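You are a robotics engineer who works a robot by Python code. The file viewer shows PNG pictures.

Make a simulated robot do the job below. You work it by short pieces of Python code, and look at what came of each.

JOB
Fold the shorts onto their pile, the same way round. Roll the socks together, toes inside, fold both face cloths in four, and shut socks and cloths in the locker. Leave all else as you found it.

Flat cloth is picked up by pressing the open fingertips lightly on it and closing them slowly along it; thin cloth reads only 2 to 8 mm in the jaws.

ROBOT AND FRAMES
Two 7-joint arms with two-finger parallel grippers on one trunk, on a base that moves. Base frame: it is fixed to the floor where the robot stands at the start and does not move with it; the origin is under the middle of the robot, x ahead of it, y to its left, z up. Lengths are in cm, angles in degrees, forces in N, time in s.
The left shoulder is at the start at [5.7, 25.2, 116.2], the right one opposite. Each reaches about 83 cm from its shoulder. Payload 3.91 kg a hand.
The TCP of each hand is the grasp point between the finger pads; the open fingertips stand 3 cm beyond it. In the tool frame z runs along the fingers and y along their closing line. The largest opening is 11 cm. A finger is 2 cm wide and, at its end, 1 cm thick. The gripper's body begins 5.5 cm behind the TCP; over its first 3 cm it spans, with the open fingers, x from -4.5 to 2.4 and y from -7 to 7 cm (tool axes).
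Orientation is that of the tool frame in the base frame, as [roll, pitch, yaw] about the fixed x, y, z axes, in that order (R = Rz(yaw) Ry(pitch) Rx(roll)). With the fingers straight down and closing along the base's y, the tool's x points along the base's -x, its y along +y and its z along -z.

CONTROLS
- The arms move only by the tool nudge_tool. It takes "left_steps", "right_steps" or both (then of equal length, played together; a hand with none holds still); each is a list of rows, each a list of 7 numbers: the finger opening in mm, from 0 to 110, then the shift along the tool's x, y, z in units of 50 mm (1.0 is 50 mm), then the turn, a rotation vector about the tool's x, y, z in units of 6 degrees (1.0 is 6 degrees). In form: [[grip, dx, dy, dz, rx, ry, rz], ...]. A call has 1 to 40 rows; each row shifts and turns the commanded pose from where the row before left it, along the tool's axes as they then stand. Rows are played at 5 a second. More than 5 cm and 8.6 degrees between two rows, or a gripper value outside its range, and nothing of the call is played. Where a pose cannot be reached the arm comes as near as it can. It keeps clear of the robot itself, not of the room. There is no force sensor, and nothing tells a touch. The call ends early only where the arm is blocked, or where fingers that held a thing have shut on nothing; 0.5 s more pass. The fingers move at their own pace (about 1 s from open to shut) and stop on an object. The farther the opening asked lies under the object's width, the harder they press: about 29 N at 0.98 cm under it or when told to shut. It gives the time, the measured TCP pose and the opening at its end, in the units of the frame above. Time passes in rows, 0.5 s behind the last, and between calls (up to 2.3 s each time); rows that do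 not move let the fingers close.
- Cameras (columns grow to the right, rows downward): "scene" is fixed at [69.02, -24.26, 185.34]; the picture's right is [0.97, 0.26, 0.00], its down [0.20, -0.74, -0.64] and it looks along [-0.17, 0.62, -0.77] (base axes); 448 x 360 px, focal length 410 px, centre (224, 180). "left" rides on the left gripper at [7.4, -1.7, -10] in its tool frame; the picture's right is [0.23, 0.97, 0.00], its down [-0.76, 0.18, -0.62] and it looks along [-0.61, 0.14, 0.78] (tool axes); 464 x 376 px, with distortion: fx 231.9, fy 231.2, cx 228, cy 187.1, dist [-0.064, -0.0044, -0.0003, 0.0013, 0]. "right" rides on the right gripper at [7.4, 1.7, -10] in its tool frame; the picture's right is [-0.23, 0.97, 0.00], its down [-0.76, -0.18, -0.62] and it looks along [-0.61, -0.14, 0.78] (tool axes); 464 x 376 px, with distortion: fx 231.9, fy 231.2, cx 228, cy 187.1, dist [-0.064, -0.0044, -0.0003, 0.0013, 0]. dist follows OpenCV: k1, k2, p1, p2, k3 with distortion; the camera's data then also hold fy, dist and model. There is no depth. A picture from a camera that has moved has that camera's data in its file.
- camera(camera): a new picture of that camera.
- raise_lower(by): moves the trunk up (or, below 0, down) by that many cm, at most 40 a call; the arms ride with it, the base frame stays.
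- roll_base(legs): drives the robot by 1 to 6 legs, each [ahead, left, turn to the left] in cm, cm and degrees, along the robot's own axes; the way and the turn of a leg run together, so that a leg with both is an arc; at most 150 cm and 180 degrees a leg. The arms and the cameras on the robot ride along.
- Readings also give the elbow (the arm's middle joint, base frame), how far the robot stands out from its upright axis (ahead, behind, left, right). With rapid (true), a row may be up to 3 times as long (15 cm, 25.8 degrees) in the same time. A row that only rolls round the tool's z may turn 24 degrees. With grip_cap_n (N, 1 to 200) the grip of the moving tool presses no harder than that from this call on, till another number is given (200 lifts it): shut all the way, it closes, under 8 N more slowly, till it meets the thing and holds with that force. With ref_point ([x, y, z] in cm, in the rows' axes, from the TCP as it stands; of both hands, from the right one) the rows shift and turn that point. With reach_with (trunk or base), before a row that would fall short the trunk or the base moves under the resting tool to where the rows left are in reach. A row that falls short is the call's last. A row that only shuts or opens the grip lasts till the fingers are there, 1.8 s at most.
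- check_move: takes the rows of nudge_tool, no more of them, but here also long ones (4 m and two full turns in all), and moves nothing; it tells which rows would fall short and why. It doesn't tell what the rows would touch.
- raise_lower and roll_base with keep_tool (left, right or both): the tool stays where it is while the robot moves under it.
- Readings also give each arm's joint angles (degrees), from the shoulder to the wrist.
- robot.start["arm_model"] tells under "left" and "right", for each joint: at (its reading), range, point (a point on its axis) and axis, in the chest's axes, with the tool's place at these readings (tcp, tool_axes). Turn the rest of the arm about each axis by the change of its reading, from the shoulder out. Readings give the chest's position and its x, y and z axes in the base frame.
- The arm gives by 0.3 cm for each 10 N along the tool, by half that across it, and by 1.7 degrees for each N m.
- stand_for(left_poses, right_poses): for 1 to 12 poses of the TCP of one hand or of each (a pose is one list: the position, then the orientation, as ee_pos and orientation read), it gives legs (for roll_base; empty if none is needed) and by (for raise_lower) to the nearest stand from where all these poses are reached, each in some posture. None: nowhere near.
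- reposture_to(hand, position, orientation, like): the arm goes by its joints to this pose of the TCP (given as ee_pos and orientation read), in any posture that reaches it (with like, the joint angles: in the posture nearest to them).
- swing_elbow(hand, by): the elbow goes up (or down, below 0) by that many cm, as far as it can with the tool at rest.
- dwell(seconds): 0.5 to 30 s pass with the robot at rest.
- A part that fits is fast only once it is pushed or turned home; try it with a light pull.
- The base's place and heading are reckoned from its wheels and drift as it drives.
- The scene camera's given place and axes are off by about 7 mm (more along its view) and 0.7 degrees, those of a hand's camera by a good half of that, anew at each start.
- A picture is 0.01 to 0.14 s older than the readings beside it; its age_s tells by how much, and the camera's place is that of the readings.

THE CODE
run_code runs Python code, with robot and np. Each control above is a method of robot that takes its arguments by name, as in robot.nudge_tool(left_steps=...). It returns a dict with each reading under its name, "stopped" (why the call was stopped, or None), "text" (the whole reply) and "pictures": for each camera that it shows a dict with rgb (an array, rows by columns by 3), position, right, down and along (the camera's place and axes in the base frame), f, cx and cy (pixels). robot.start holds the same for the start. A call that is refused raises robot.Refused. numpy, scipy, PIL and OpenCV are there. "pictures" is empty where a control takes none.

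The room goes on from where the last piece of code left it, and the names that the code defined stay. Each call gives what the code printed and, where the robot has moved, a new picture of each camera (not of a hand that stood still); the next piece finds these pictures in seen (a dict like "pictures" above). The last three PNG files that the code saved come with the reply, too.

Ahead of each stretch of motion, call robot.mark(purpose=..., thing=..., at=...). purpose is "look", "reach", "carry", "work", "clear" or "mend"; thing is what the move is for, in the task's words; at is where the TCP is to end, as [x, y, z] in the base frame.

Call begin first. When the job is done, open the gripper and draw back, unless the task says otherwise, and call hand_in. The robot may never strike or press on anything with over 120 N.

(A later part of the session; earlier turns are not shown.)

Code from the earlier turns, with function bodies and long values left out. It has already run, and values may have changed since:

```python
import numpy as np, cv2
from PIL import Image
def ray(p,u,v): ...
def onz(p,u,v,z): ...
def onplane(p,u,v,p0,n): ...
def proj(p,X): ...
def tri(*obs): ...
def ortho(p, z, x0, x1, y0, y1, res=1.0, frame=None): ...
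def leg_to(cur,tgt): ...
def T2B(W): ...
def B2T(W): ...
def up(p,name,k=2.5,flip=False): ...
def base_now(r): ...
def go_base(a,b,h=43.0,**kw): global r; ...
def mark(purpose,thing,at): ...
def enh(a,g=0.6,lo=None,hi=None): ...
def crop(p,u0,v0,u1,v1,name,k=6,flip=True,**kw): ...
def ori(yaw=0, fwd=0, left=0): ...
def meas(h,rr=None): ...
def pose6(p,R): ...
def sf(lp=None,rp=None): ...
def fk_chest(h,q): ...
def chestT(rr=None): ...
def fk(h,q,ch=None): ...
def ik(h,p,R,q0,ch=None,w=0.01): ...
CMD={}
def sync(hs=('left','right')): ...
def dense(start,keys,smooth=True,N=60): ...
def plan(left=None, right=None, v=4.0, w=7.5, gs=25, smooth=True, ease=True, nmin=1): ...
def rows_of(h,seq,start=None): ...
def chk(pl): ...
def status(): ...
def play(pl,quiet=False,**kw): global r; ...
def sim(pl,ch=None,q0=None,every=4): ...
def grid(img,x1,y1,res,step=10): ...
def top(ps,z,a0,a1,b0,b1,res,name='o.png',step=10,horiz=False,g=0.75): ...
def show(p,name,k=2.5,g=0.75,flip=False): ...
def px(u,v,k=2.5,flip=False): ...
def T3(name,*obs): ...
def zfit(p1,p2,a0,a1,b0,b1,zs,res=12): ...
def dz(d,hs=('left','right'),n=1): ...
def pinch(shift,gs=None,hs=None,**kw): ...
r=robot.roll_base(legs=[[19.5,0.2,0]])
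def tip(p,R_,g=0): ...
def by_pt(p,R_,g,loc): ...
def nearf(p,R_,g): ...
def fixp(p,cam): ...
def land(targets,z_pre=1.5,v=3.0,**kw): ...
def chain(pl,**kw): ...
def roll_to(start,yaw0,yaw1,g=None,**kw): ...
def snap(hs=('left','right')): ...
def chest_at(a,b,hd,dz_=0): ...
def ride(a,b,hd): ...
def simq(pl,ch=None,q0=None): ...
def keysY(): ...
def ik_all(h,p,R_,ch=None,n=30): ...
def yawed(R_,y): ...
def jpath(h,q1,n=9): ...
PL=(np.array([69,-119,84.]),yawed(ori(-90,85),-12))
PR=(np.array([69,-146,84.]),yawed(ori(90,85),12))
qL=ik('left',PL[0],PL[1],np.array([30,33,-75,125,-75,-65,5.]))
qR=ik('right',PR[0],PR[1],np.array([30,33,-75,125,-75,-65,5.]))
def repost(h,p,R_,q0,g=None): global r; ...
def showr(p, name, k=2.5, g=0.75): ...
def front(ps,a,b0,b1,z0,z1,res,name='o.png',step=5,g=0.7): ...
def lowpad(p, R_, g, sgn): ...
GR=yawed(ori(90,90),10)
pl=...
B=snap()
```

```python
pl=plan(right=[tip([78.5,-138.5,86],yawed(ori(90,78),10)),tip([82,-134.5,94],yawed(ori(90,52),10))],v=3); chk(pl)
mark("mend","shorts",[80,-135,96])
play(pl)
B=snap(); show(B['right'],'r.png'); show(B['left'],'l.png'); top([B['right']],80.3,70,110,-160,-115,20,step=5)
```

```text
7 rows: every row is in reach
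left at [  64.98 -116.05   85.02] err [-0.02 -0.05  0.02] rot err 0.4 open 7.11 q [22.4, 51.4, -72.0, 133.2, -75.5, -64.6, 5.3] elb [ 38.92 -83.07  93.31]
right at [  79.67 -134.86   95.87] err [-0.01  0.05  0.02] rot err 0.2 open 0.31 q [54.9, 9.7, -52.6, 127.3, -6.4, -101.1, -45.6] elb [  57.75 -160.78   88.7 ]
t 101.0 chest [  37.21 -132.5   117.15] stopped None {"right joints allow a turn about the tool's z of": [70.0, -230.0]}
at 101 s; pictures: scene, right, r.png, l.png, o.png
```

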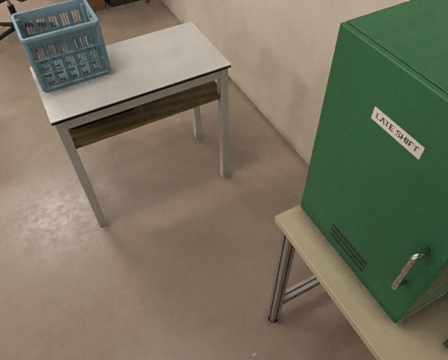

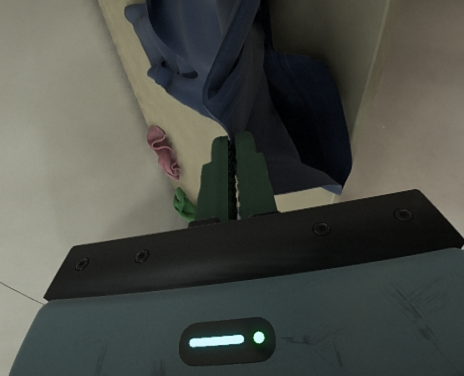

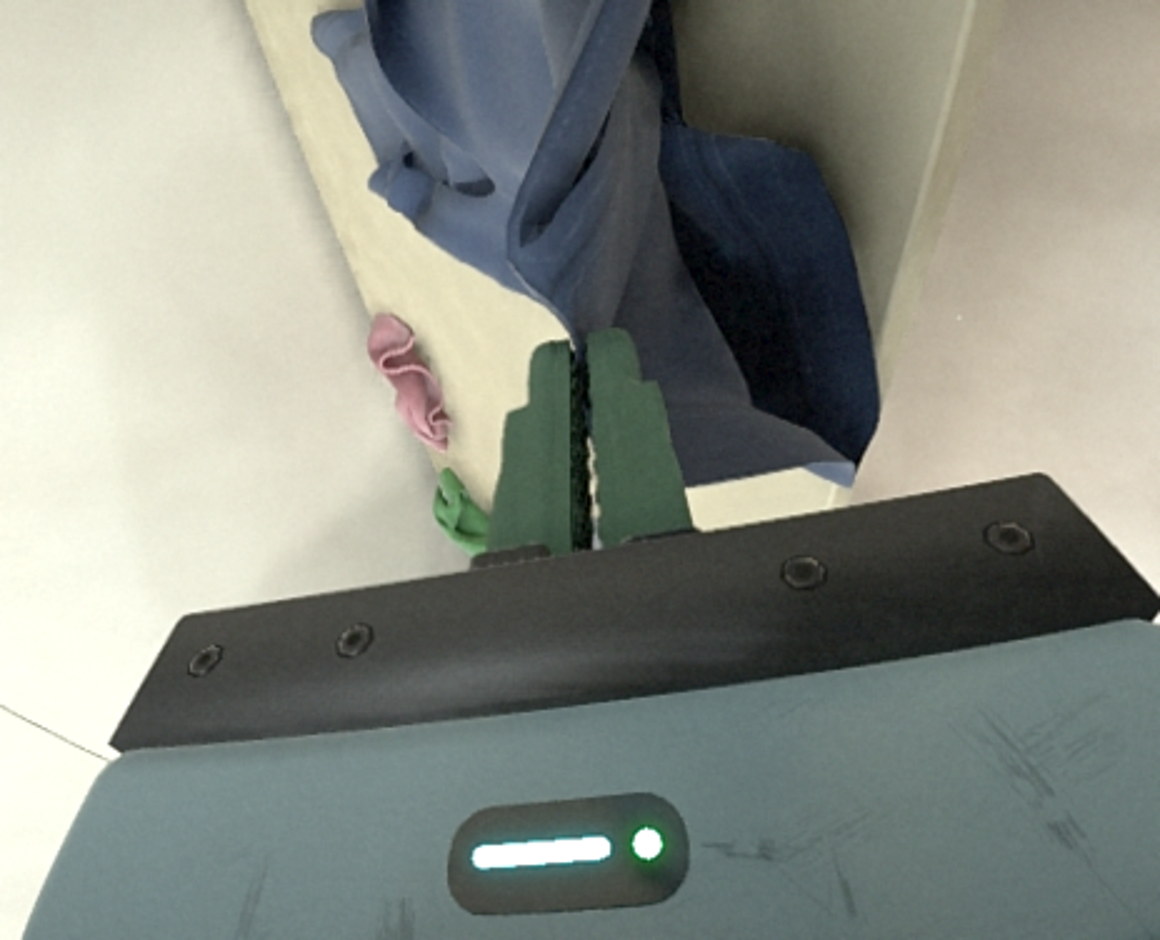

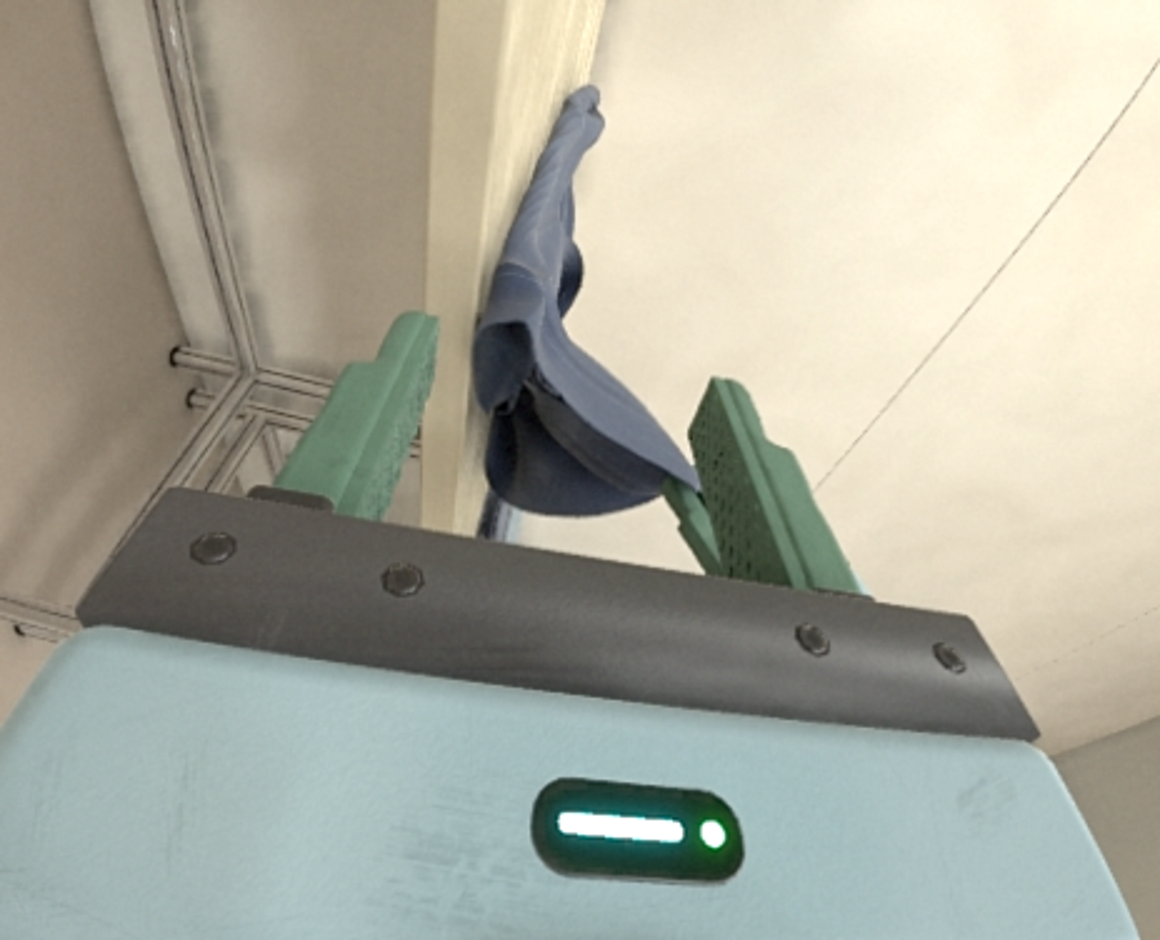

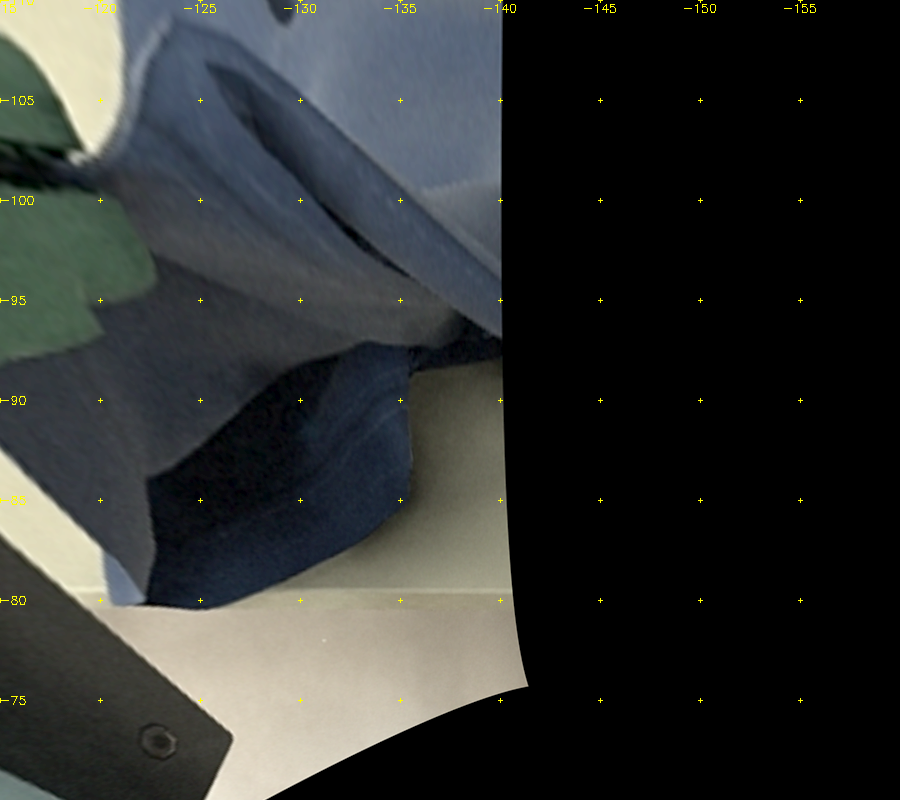

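```python
pl=plan([([66,-113,92],yawed(ori(-90,88),-18),90),([68,-110,100],yawed(ori(-90,90),-25),90)],
        [tip([88,-136,110],yawed(ori(90,70),12)),tip([92,-139,133],yawed(ori(90,88),15))],v=3.5); chk(pl); print(simq(pl))
mark("mend","shorts",[89,-140,133])
play(pl)
B=snap(); show(B['right'],'r.png'); show(B['left'],'l.png')
```

```text
13 rows: left hand would fall short: row 6, 7, 8, 9, 10, 11, 12, 13 (row 6: joint 4 at its end (1 is at the shoulder); short by 0.9 cm and 1.0 degrees; the last pose is in reach with the trunk moved by 5.0 cm; with reach_with the robot looks for a place from which the rows are in reach)
{'left': (array([3.1, 8.2]), 12, array([ 32.,  81., -62., 142., -84., -47.,  37.]), array([ 89.,  66.,  75.,   2.,  80.,  51., 135.])), 'right': (array([0., 0.]), 11, array([ 93.,   7., -29., 118.,   9., -91., -60.]), array([ 77.,  30.,  95.,  16., 155.,  14., 112.]))}
left at [  66.09 -113.13   91.76] err [-1.91 -3.13 -8.24] rot err 7.5 open 8.82 q [24.8, 64.6, -67.8, 143.9, -71.9, -58.8, 8.4] elb [ 39.93 -78.39  99.51]
right at [  85.58 -136.78  112.53] err [ -3.53   3.   -20.57] rot err 17.2 open 0.31 q [71.4, 8.8, -42.7, 127.9, -1.5, -97.4, -52.3] elb [  65.12 -160.54   95.4 ]
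t 103.0 chest [  37.21 -132.5   117.15] stopped None {'left hand out of reach, approached as far as the arm can': 'row 6 (row 6: joint 4 at its end (1 is at the shoulder); short by 0.9 cm and 1.0 degrees)', "left joints allow a turn about the tool's z of": [180.0, -320.0], "right joints allow a turn about the tool's z of": [70.0, -220.0]}
at 104 s; pictures: scene, right, left, r.png, l.png
```

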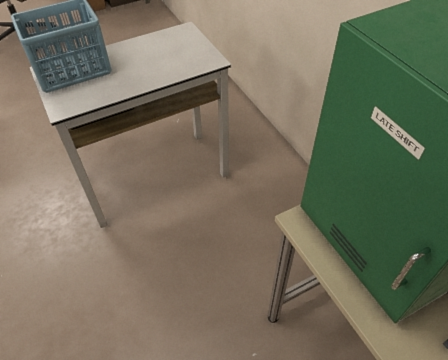

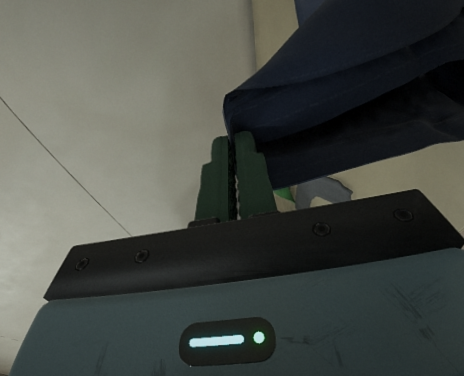

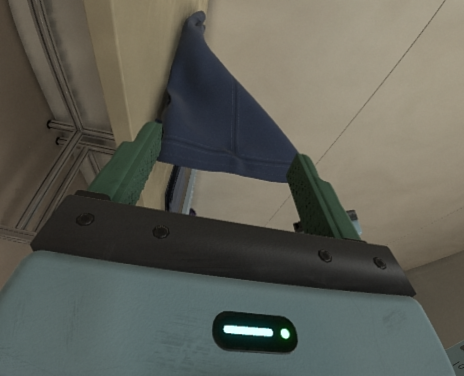

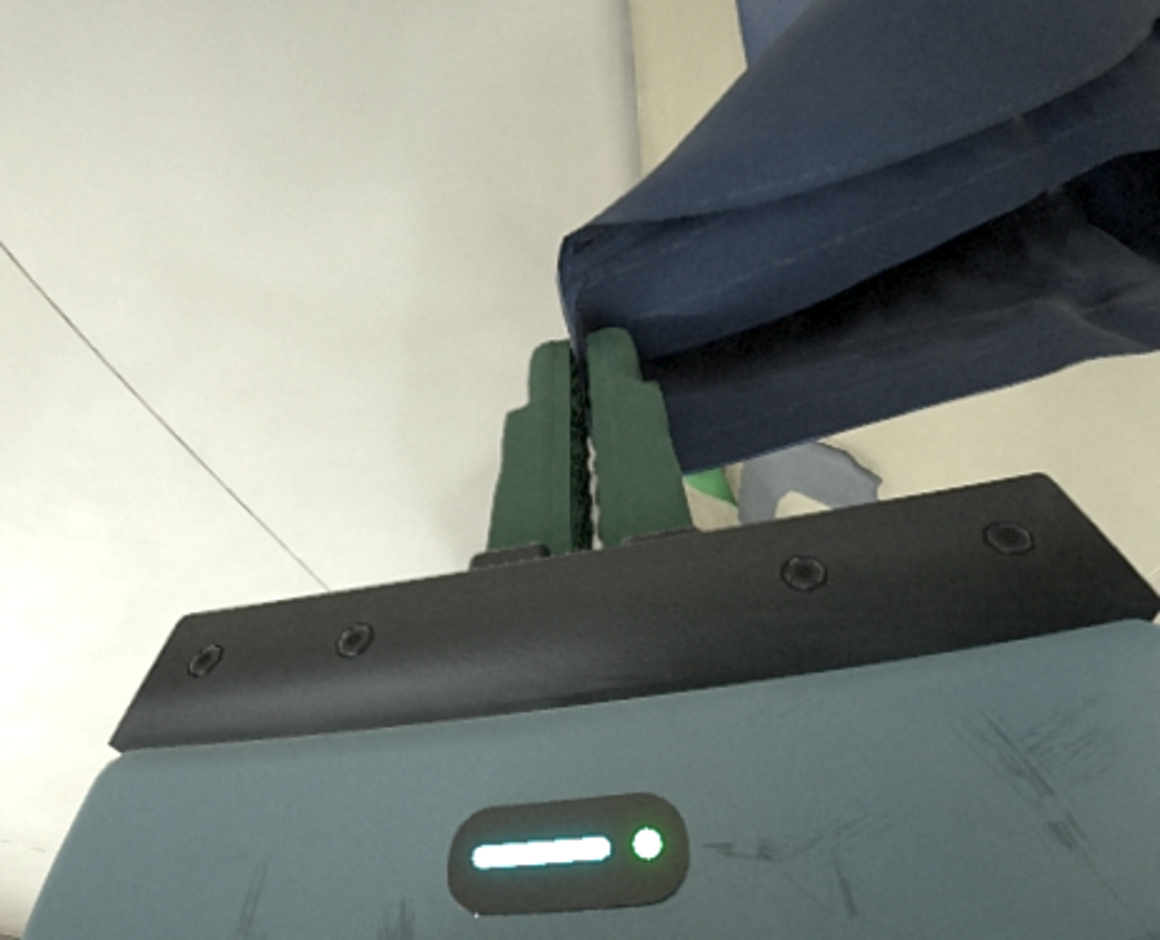

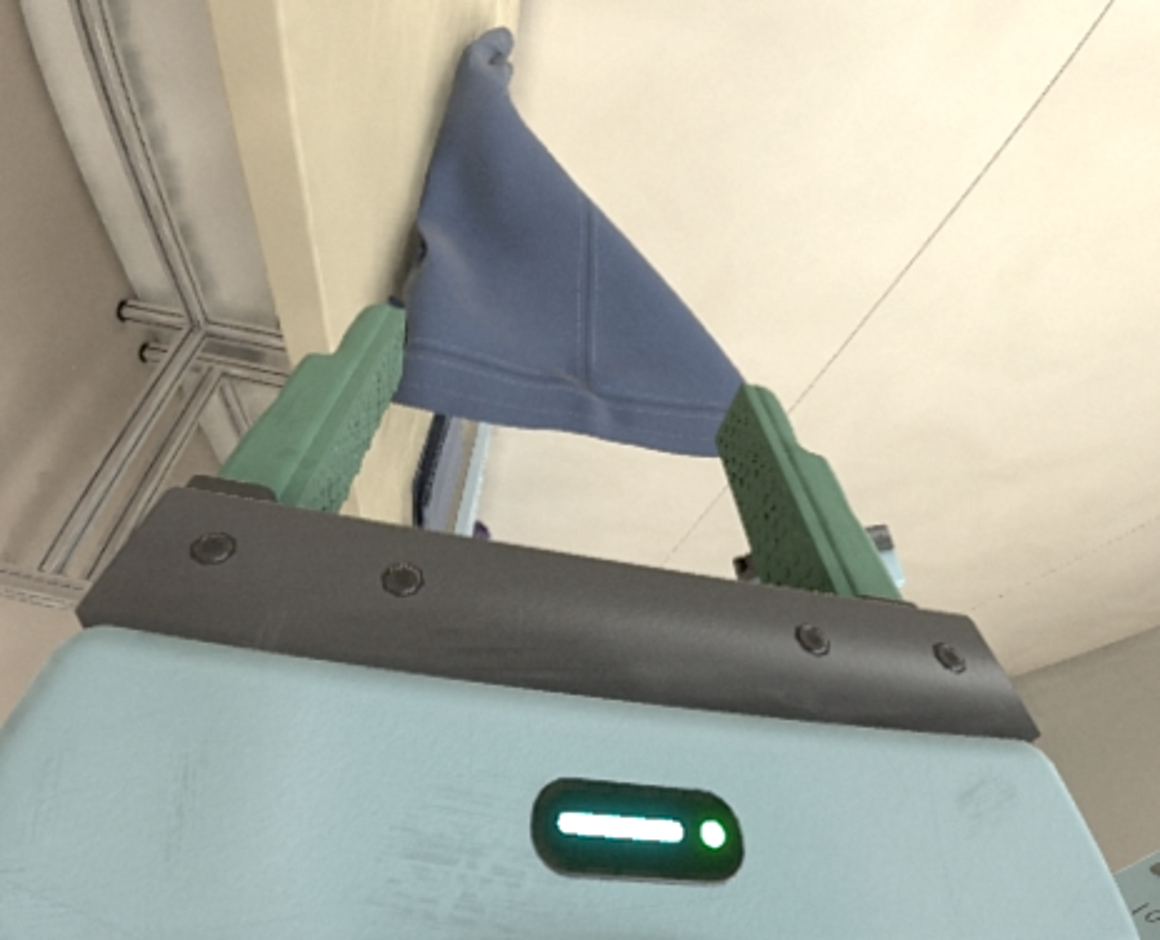

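```python
sync(); CMD['left']=(*CMD['left'][:2],88)
def ok(pl):
    kw={h+'_steps':rows_of(h,sq[:40]) for h,sq in pl.items()}
    t_=robot.check_move(**kw)['text']
    if 'every row is in reach' not in t_: print('CHECK',t_); return False
    return True
def go(pl,**kw):
    if not ok(pl): raise RuntimeError('not in reach')
    return play(pl,**kw)
pl=plan(right=[tip([89,-136,126],yawed(ori(90,85),15))],v=3.5)
go(pl)
B=snap(); show(B['right'],'r.png'); show(B['left'],'l.png')
```

```text
left at [  66.09 -113.14   91.72] err [ 0.   -0.01 -0.04] rot err 0.1 open 8.82 q [24.7, 64.5, -67.8, 143.9, -71.9, -58.8, 8.4] elb [ 39.93 -78.39  99.51]
right at [  86.15 -136.84  126.26] err [ 0.03 -0.07 -0.  ] rot err 0.2 open 0.31 q [85.3, 5.9, -36.2, 125.5, 2.6, -94.3, -56.0] elb [  69.57 -159.1   102.4 ]
t 105.3 chest [  37.22 -132.52  117.15] stopped None {"right joints allow a turn about the tool's z of": [70.0, -200.0]}
at 107 s; pictures: scene, right, r.png, l.png
```

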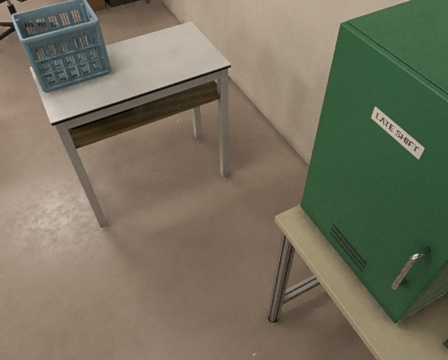

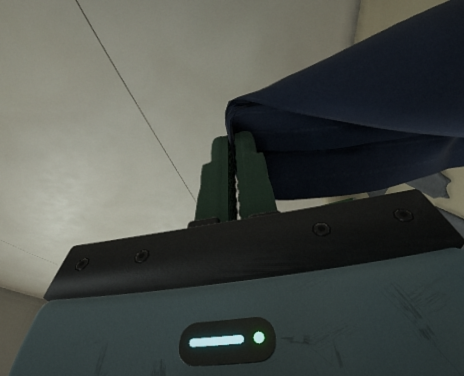

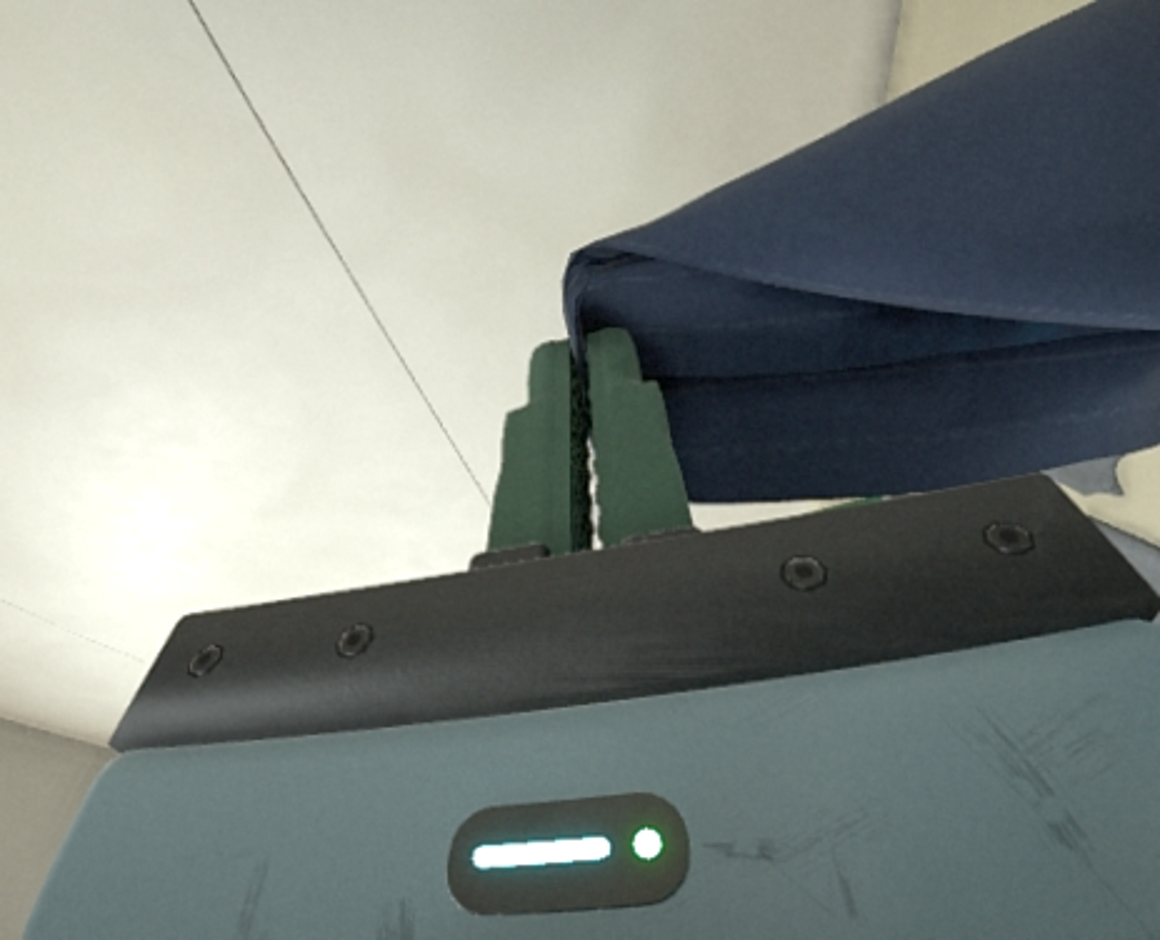

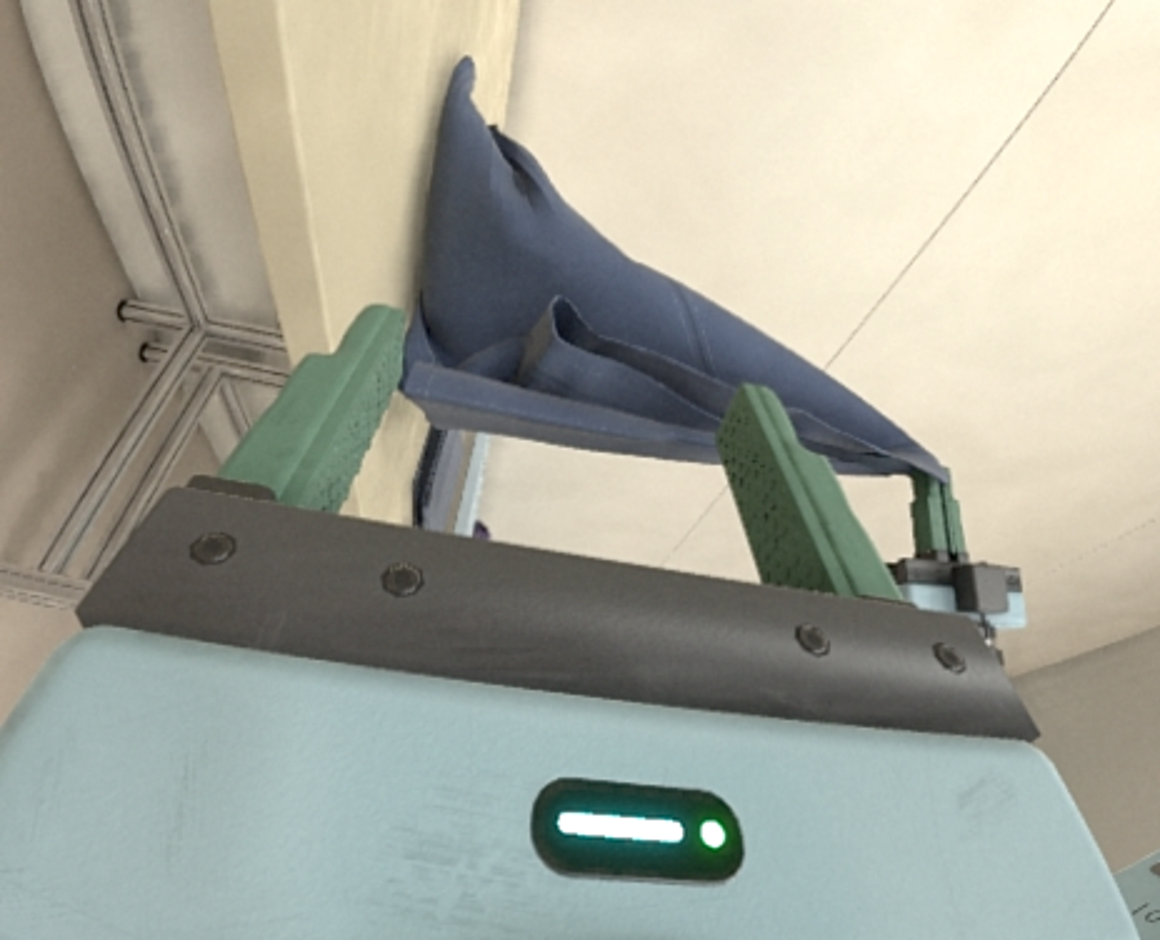

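```python
B17=B
def upright(p,name,k=2.5,g=0.7,f=None,size=(1100,1000),center=None,hi=None):
    # re-render the picture from the same place, looking at center, with z up
    o=np.array(p['position'],float); al=(T2B(center)-o) if center is not None else np.array(p['along'],float); al/=np.linalg.norm(al)
    rt=np.cross(al,[0,0,1.]) if abs(al[2])<0.97 else np.cross(al,T2B([1.,0,0])); rt/=np.linalg.norm(rt); dn=np.cross(al,rt); f=f or p['f']*k
    W,Hh=size; u,v=np.meshgrid(np.arange(W)-W/2,np.arange(Hh)-Hh/2)
    D=al+u.reshape(-1,1)/f*rt+v.reshape(-1,1)/f*dn
    uv=proj(p,o+D); dep=D@p['along']; uv[(dep<=0)|(np.linalg.norm(D,axis=1)>2.2*dep)]=-10
    im=cv2.remap(enh(p['rgb'],g=g,lo=0,hi=hi or np.percentile(p['rgb'],97)),uv[:,0].reshape(Hh,W).astype(np.float32),uv[:,1].reshape(Hh,W).astype(np.float32),cv2.INTER_CUBIC)
    Image.fromarray(im).save(name)
    return {'position':o,'along':al,'right':rt,'down':dn,'f':f,'cx':W/2,'cy':Hh/2}
V17=upright(B['left'],'a.png',f=900,center=[88,-130,98])
```

```text
at 107 s; pictures: a.png
```

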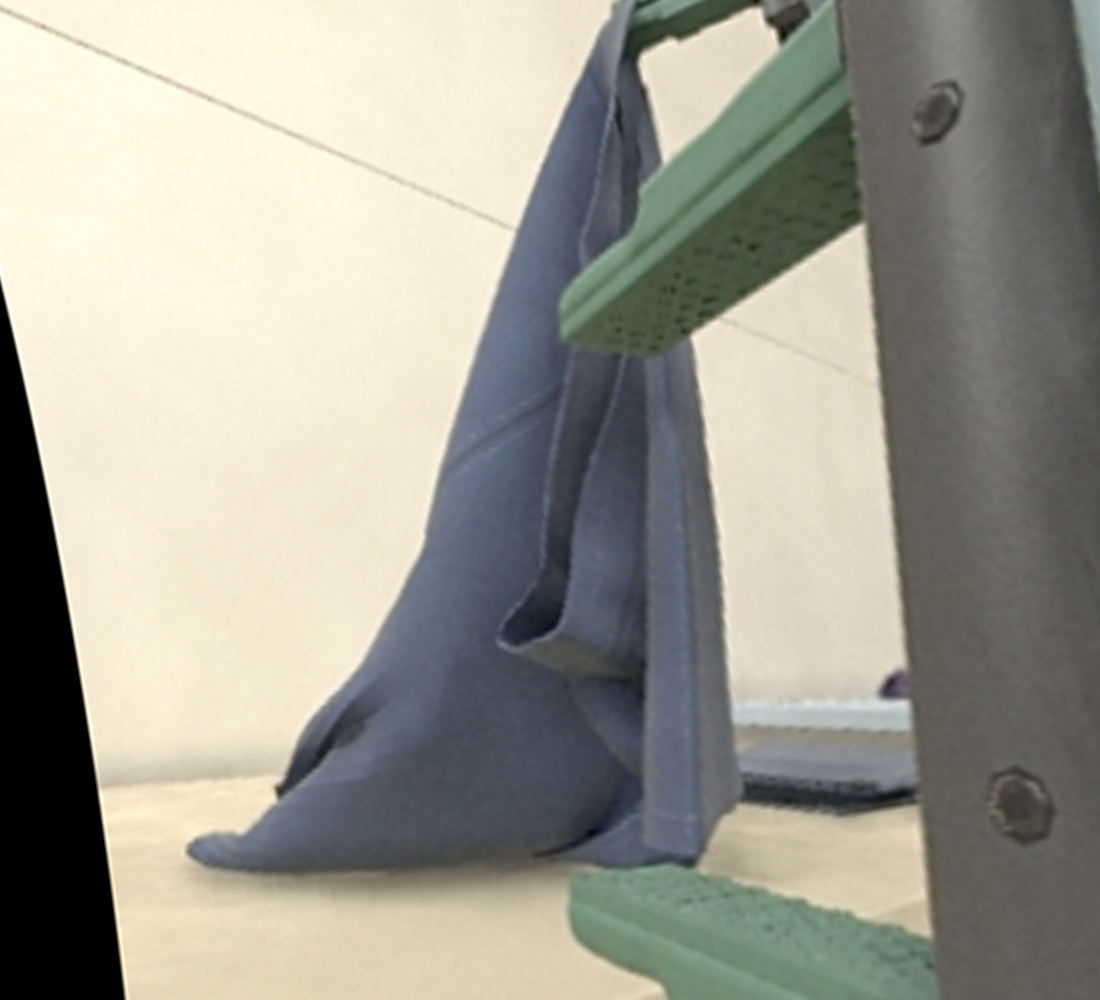

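```python
o_,d_=ray(V17,500,640)
for t_ in(30,35,40,45,50): print(t_,B2T(o_+d_*t_))
GLs=yawed(ori(-180,78),-72)
pl=plan(left=[([74,-109,94],yawed(ori(-130,82),-42),90),([84,-113,95],GLs,80)]); print(simq(pl))
mark("mend","shorts",[84,-113,95])
go(pl)
B=snap(['left']); V18=upright(B['left'],'a.png',f=700,center=[90,-135,92])
```

```text
30 [  81.79 -122.08   91.42]
35 [  85.66 -125.25   91.59]
40 [  89.52 -128.42   91.76]
45 [  93.39 -131.59   91.93]
50 [  97.25 -134.76   92.1 ]
{'left': (array([0.5, 1.2]), 0, array([ 112.,   61., -118.,  103., -162.,  -32.,   53.]), array([ 58.,  65.,  29.,   2.,   2.,  59., 109.]))}
left at [  83.94 -112.98   94.99] err [-0.06  0.02 -0.01] rot err 0.5 open 7.92 q [110.8, 61.6, -116.4, 102.5, -164.2, -31.9, 55.0] elb [ 56.68 -79.1  113.9 ]
right at [  86.14 -136.82  126.3 ] err [ 0.02 -0.05  0.04] rot err 0.5 open 0.31 q [85.2, 5.7, -36.1, 125.5, 2.5, -94.3, -55.8] elb [  69.58 -158.97  102.3 ]
t 112.0 chest [  37.22 -132.51  117.13] stopped None {"left joints allow a turn about the tool's z of": [220.0, -140.0]}
at 112 s; pictures: scene, left, a.png
```

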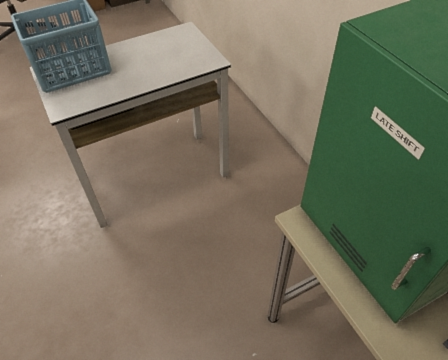

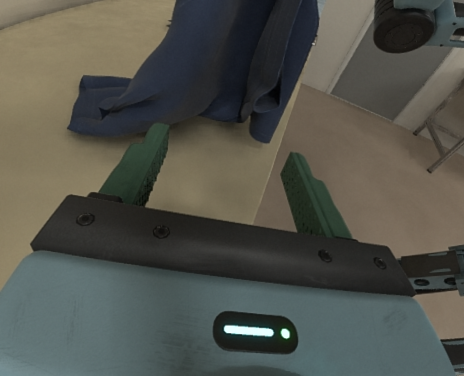

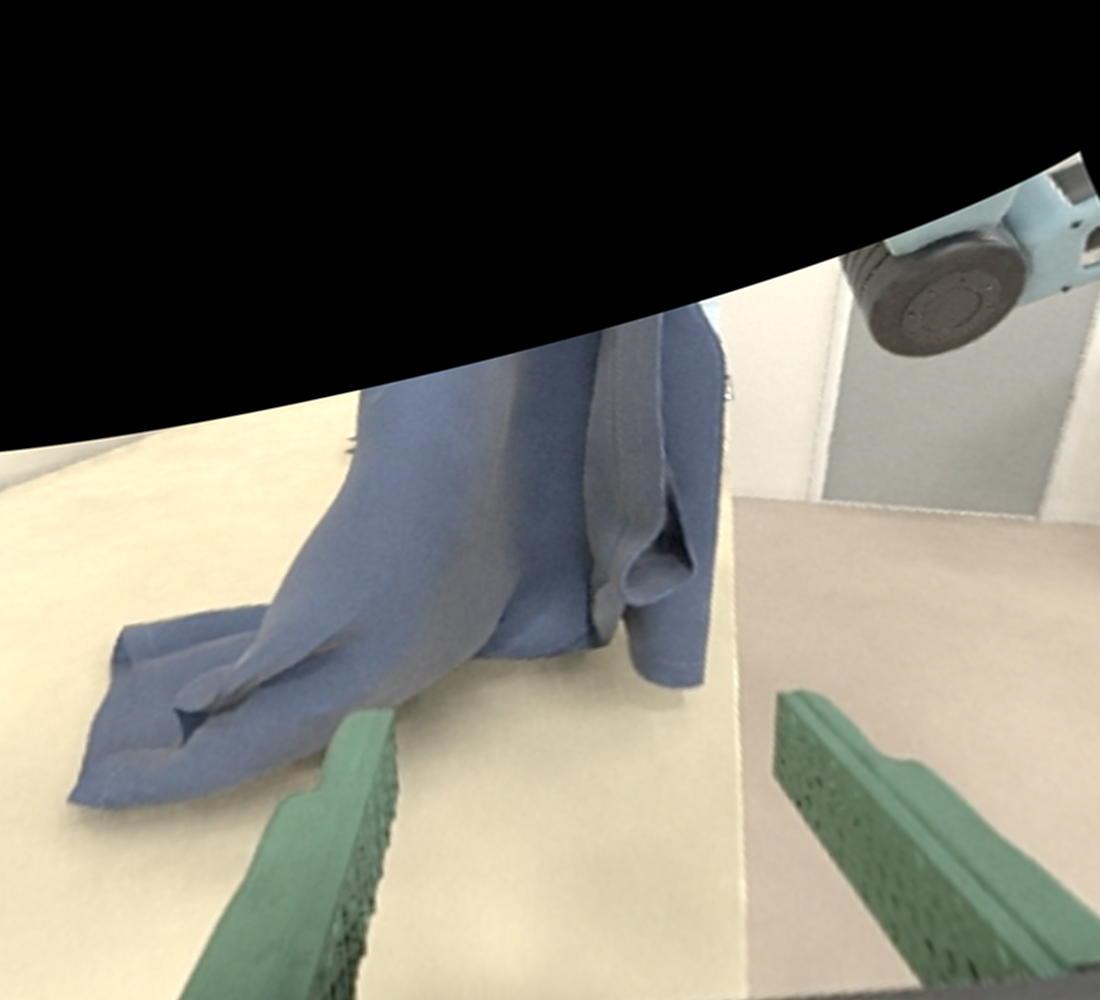

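```python
T3('loop tip',(V17,(499,640)),(V18,(626,598)))
T3('kink',(V17,(557,630)),(V18,(692,570)))
T3('left ply',(V17,(540,570)),(V18,(662,520)))
T3('seam low',(V17,(570,678)),(V18,(596,585)))
T3('B hem',(V17,(692,850)),(V18,(703,686)))
```

```text
loop tip [  85.42 -125.44   91.99] [0.53, 0.53]
kink [  83.37 -126.68   92.51] [0.71, 0.71]
left ply [  84.4  -126.51   94.64] [0.44, 0.44]
seam low [  86.98 -130.3    90.19] [0.07, 0.07]
B hem [  82.31 -132.75   83.77] [0.4, 0.4]
at 112 s; pictures: none, as the robot has not moved
```

```python
GLs=yawed(ori(-180,76),-66)
ax=GLs.apply([0,0,1]); tg=np.array([84.3,-126.3,92.9])
pl=plan(left=[(tg-6*ax,GLs,58),(tg,GLs,55)],v=2.5)
pl['left']+=[(tg,GLs,g) for g in(40,25,12,0,0)]
mark("mend","shorts",tg)
go(pl)
B=snap(['left']); show(B['left'],'l.png')
```

```text
left at [  84.22 -126.3    92.87] err [-0.08  0.   -0.03] rot err 0.5 open 0.34 q [95.6, 47.5, -100.0, 108.1, -137.3, -4.4, 26.6] elb [ 61.9  -84.52 107.99]
right at [  86.15 -136.84  126.27] err [ 0.04 -0.06  0.01] rot err 0.5 open 0.31 q [85.2, 5.8, -36.1, 125.5, 2.5, -94.2, -55.8] elb [  69.49 -159.04  102.29]
t 130.0 chest [  37.22 -132.51  117.13] stopped None {"left joints allow a turn about the tool's z of": [220.0, -180.0]}
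at 130 s; pictures: scene, left, l.png
```

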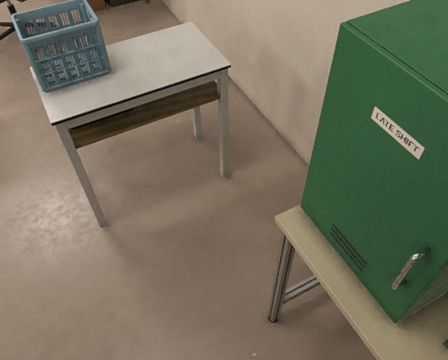

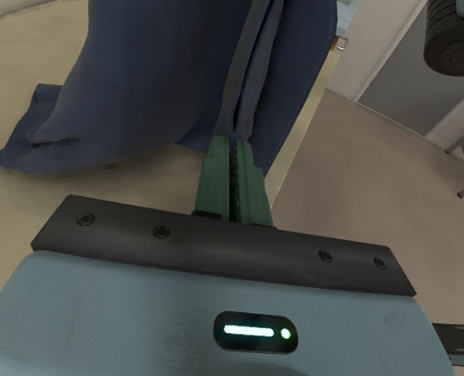

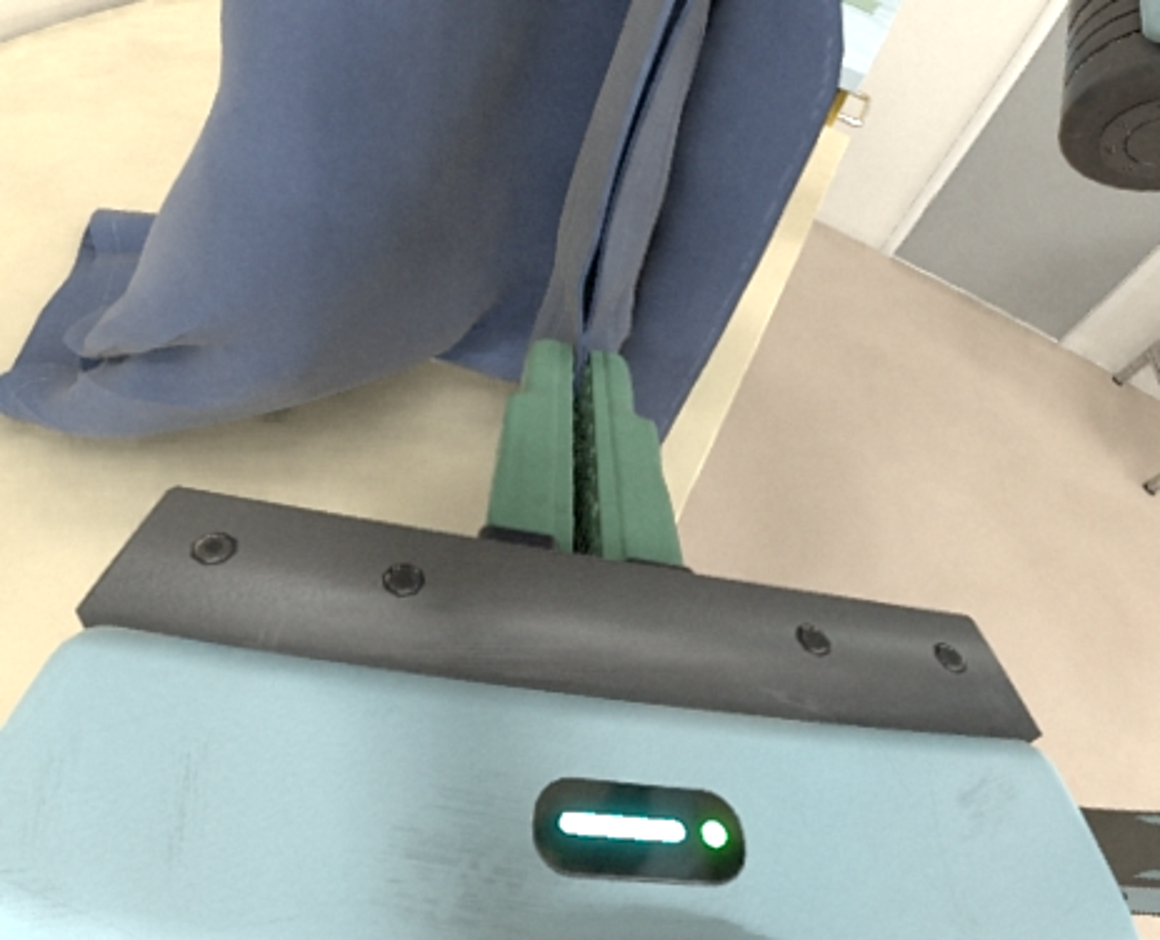

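```python
def lev(roll,fwd=90,yaw=0): return yawed(ori(roll,fwd),yaw)
KL=[tip([88,-119,99],lev(-200,80,-45)),tip([94,-114,113],lev(-235,80,-20)),tip([100,-115,129],lev(-265,80,-5))]
KR=[tip([90,-139,128],lev(90,85,12)),tip([95,-144,129],lev(90,83,8)),tip([100,-149.3,129],lev(90,80,5))]
pl=plan(KL,KR,v=3.5); print(ok(pl)); sim(pl,every=3)
print([round(float(np.linalg.norm(a[0]+a[1].apply([0,0,2])-b[0]-b[1].apply([0,0,2]))),1) for a,b in zip(pl['left'],pl['right'])])
```

```text
True
left 0 [  84.4  -124.73   93.58] [  91.   51.  -94.  111. -139.   -1.   24.] e 0.0 0.0 elb [ 60.17 -83.33 106.98]
left 3 [  85.82 -117.11   99.19] [  70.   60.  -63.  121. -158.   14.   26.] e 0.0 0.0 elb [ 53.28 -79.82 103.93]
left 6 [  88.49 -114.03  106.61] [  81.   61.  -62.  126. -160.   34.   18.] e 0.0 0.0 elb [ 54.77 -79.33 107.33]
left 9 [  91.85 -112.99  115.2 ] [  96.   56.  -64.  124. -157.   53.    5.] e 0.0 0.0 elb [ 59.06 -81.22 111.03]
left 12 [  95.36 -113.66  124.8 ] [ 114.   46.  -67.  114. -149.   66.  -14.] e 0.0 0.0 elb [ 63.75 -85.04 117.22]
left 14 [  97.06 -114.74  129.52] [ 121.   40.  -69.  106. -147.   71.  -23.] e 0.0 0.0 elb [ 65.65 -87.81 120.59]
right 0 [  86.18 -137.16  126.59] [ 86.   6. -36. 125.   3. -95. -56.] e 0.0 0.0 elb [  69.71 -159.12  102.66]
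right 3 [  87.02 -139.51  128.22] [ 88.   7. -33. 124.   4. -96. -57.] e 0.0 0.0 elb [  70.17 -160.04  103.86]
right 6 [  89.47 -142.22  129.05] [ 89.   9. -30. 121.   6. -95. -59.] e 0.0 0.0 elb [  70.33 -161.42  104.63]
right 9 [  92.59 -144.95  129.39] [ 90.  12. -28. 115.   8. -92. -61.] e 0.0 0.0 elb [  70.36 -162.75  105.22]
right 12 [  95.61 -148.04  129.51] [ 91.  14. -25. 110.  11. -89. -63.] e 0.0 0.0 elb [  70.34 -164.11  105.89]
right 14 [  97.06 -149.56  129.52] [ 91.  15. -24. 107.  12. -87. -64.] e 0.0 0.0 elb [  70.33 -164.71  106.26]
[35.0, 35.4, 35.8, 35.8, 35.6, 35.4, 35.1, 34.8, 34.5, 34.2, 34.0, 34.0, 34.2, 34.4, 34.5]
at 130 s; pictures: scene
```

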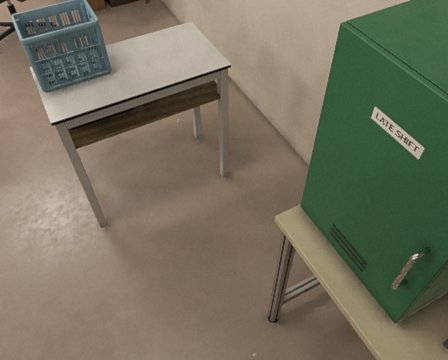

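```python
KL=[tip([88,-120.5,100.5],lev(-200,80,-45)),tip([95,-115,114],lev(-235,80,-20)),tip([104,-115,129],lev(-265,80,-5))]
KR=[tip([90,-139,127.5],lev(90,85,12)),tip([97,-144.5,128.5],lev(90,83,8)),tip([104,-149.2,129],lev(90,80,5))]
pl=plan(KL,KR,v=3.5)
print([round(float(np.linalg.norm(a[0]+a[1].apply([0,0,2])-b[0]-b[1].apply([0,0,2]))),1) for a,b in zip(pl['left'],pl['right'])])
mark("mend","shorts",[101,-115,129.5])
go(pl)
B=snap(); show(B['left'],'l.png'); show(B['right'],'r.png')
```

```text
[34.5, 34.1, 33.8, 33.3, 33.2, 33.2, 33.2, 33.3, 33.3, 33.2, 33.2, 33.4, 33.7, 34.1, 34.4]
left at [ 101.03 -114.96  129.57] err [-0.02 -0.21  0.05] rot err 0.4 open 0.36 q [115.6, 34.7, -62.9, 96.9, -149.6, 67.5, -30.7] elb [ 67.55 -90.34 118.5 ]
right at [ 101.12 -149.4   129.5 ] err [ 0.06  0.06 -0.02] rot err 0.6 open 0.31 q [93.3, 13.8, -25.1, 97.7, 11.8, -79.6, -64.6] elb [  70.74 -164.15  107.29]
t 133.7 chest [  37.19 -132.5   117.19] stopped None {"left joints allow a turn about the tool's z of": [190.0, -230.0], "right joints allow a turn about the tool's z of": [110.0, -190.0]}
at 135 s; pictures: scene, right, left, l.png, r.png
```

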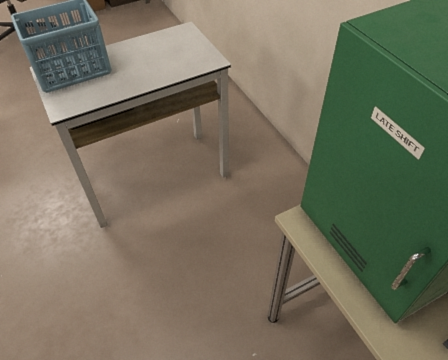

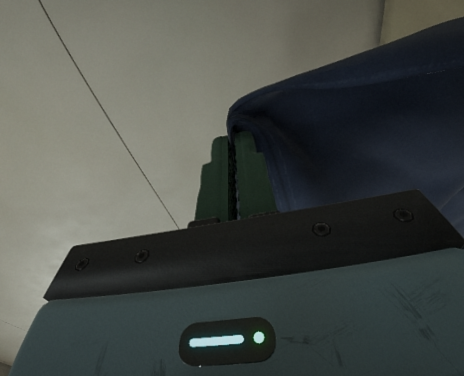

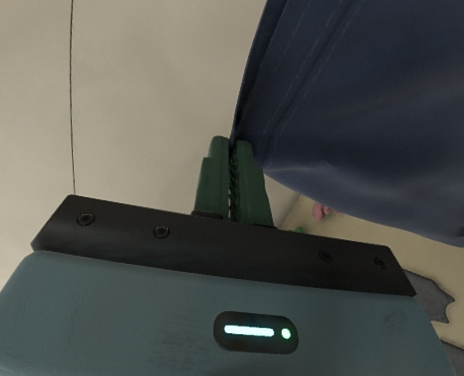

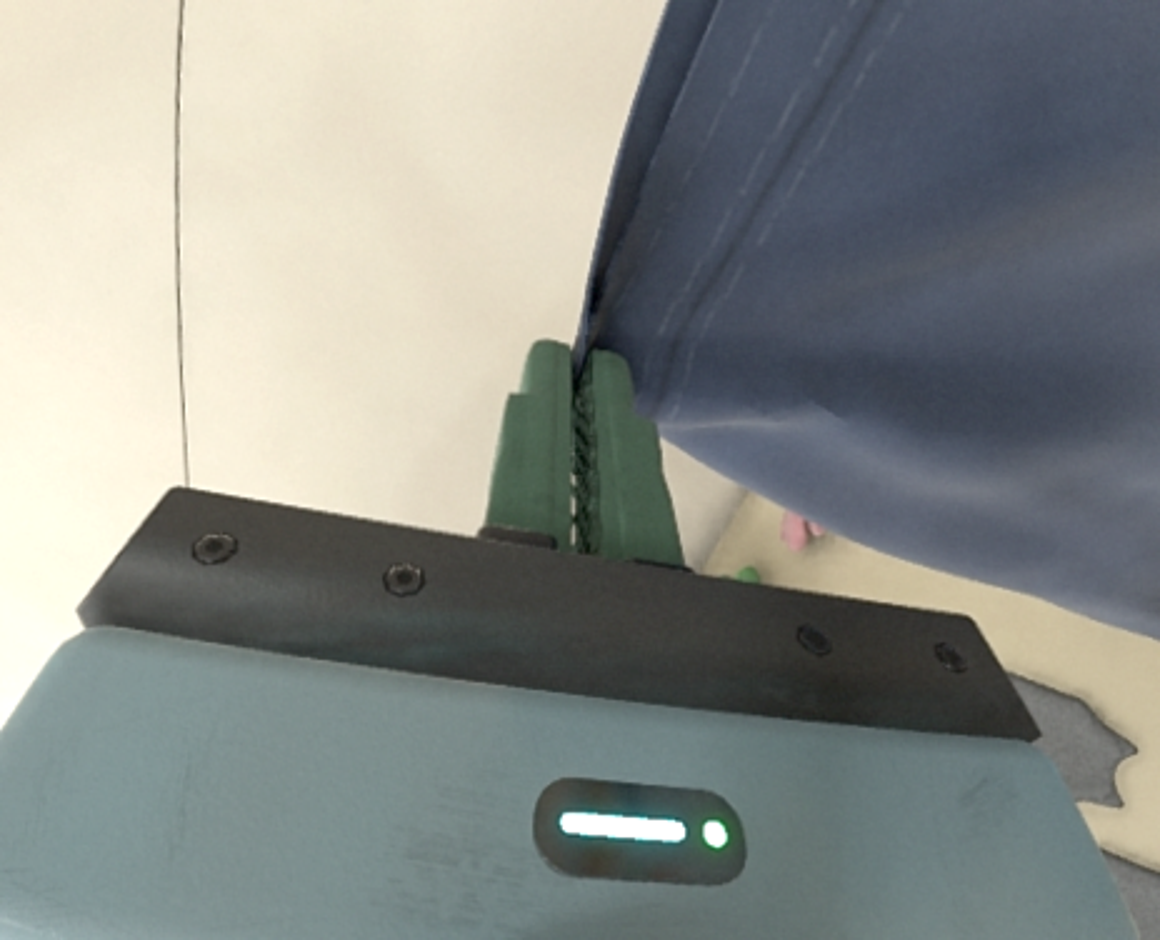

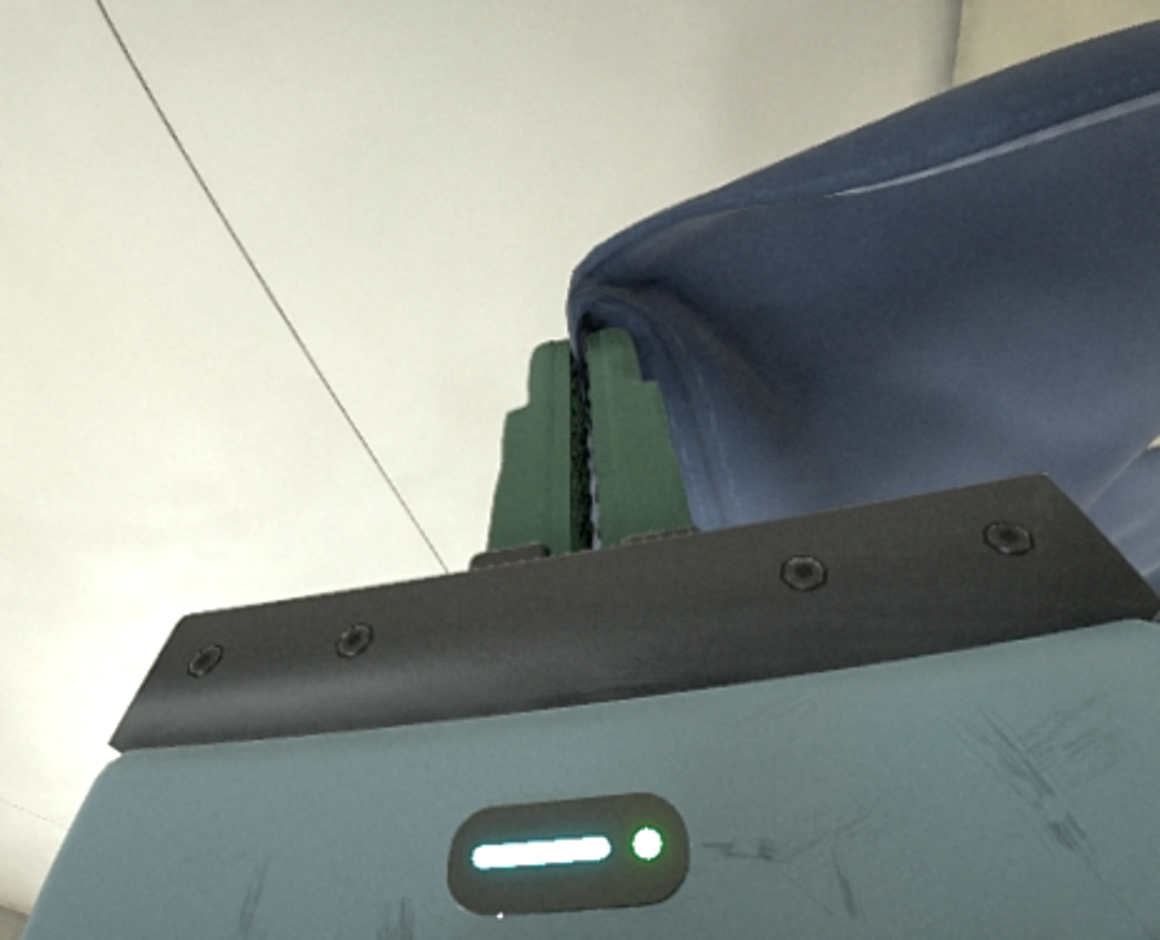

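```python
def keysLay():
    pts=[(123,129,76),(121,121.5,76),(105,105,80),(89,90,86),(81.5,83.6,90),(79.0,81.3,90)]
    return ([tip([a,-115.2,z],lev(90,f,-3)) for a,z,f in pts],[tip([a,-149.2,z],lev(90,f,3)) for a,z,f in pts])
save=dict(CMD)
st=(43,-132.3,0); CMD.update(ride(*st)); pl=plan(*keysLay()); o=simq(pl,ch=chest_at(*st)); print(o)
for h in pl: CMD[h]=pl[h][-1]
def keysFold(c=-132.2,rad=17.0,roll_end=-60):
    K=[]
    for th in(30,60,90,120,150,172):
        t_=np.radians(th); K.append(tip([79.0,c-rad*np.cos(t_),81+rad*0.88*np.sin(t_)],lev(90+(roll_end-90)*th/172*sgn,90,0)))
    return K
for sgn in(1,-1):
    K=keysFold(); print(sgn,K[2][1].apply([1,0,0])); p2=plan(right=K); print(simq(p2,ch=chest_at(*st),q0={'right':o['right'][2]}))
CMD.update(save)
```

```text
{'left': (array([ 5.9, 30.3]), 20, array([ 110.,    5., -145.,  131., -162.,  113.,   63.]), array([ 16.,  28.,   2.,  10.,   2.,   2., 109.])), 'right': (array([0. , 0.1]), 18, array([ -5.,  28., -38., 122., -97., -43.,  12.]), array([ 61.,  31., 109.,  11.,  67.,  37., 103.]))}
1 [-0.   -0.2  -0.98]
{'right': (array([0., 0.]), 20, array([  16.,  -19.,  -66.,   76., -105.,  -67.,  150.]), array([60.,  4., 81.,  6., 59., 48., 22.]))}
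-1 [ 0.   -0.2   0.98]
{'right': (array([0., 0.]), 1, array([  12.,  -21.,  -62.,   76., -111.,  -63., -149.]), array([59.,  2., 84.,  6., 53., 52., 23.]))}
at 135 s; pictures: none, as the robot has not moved
```

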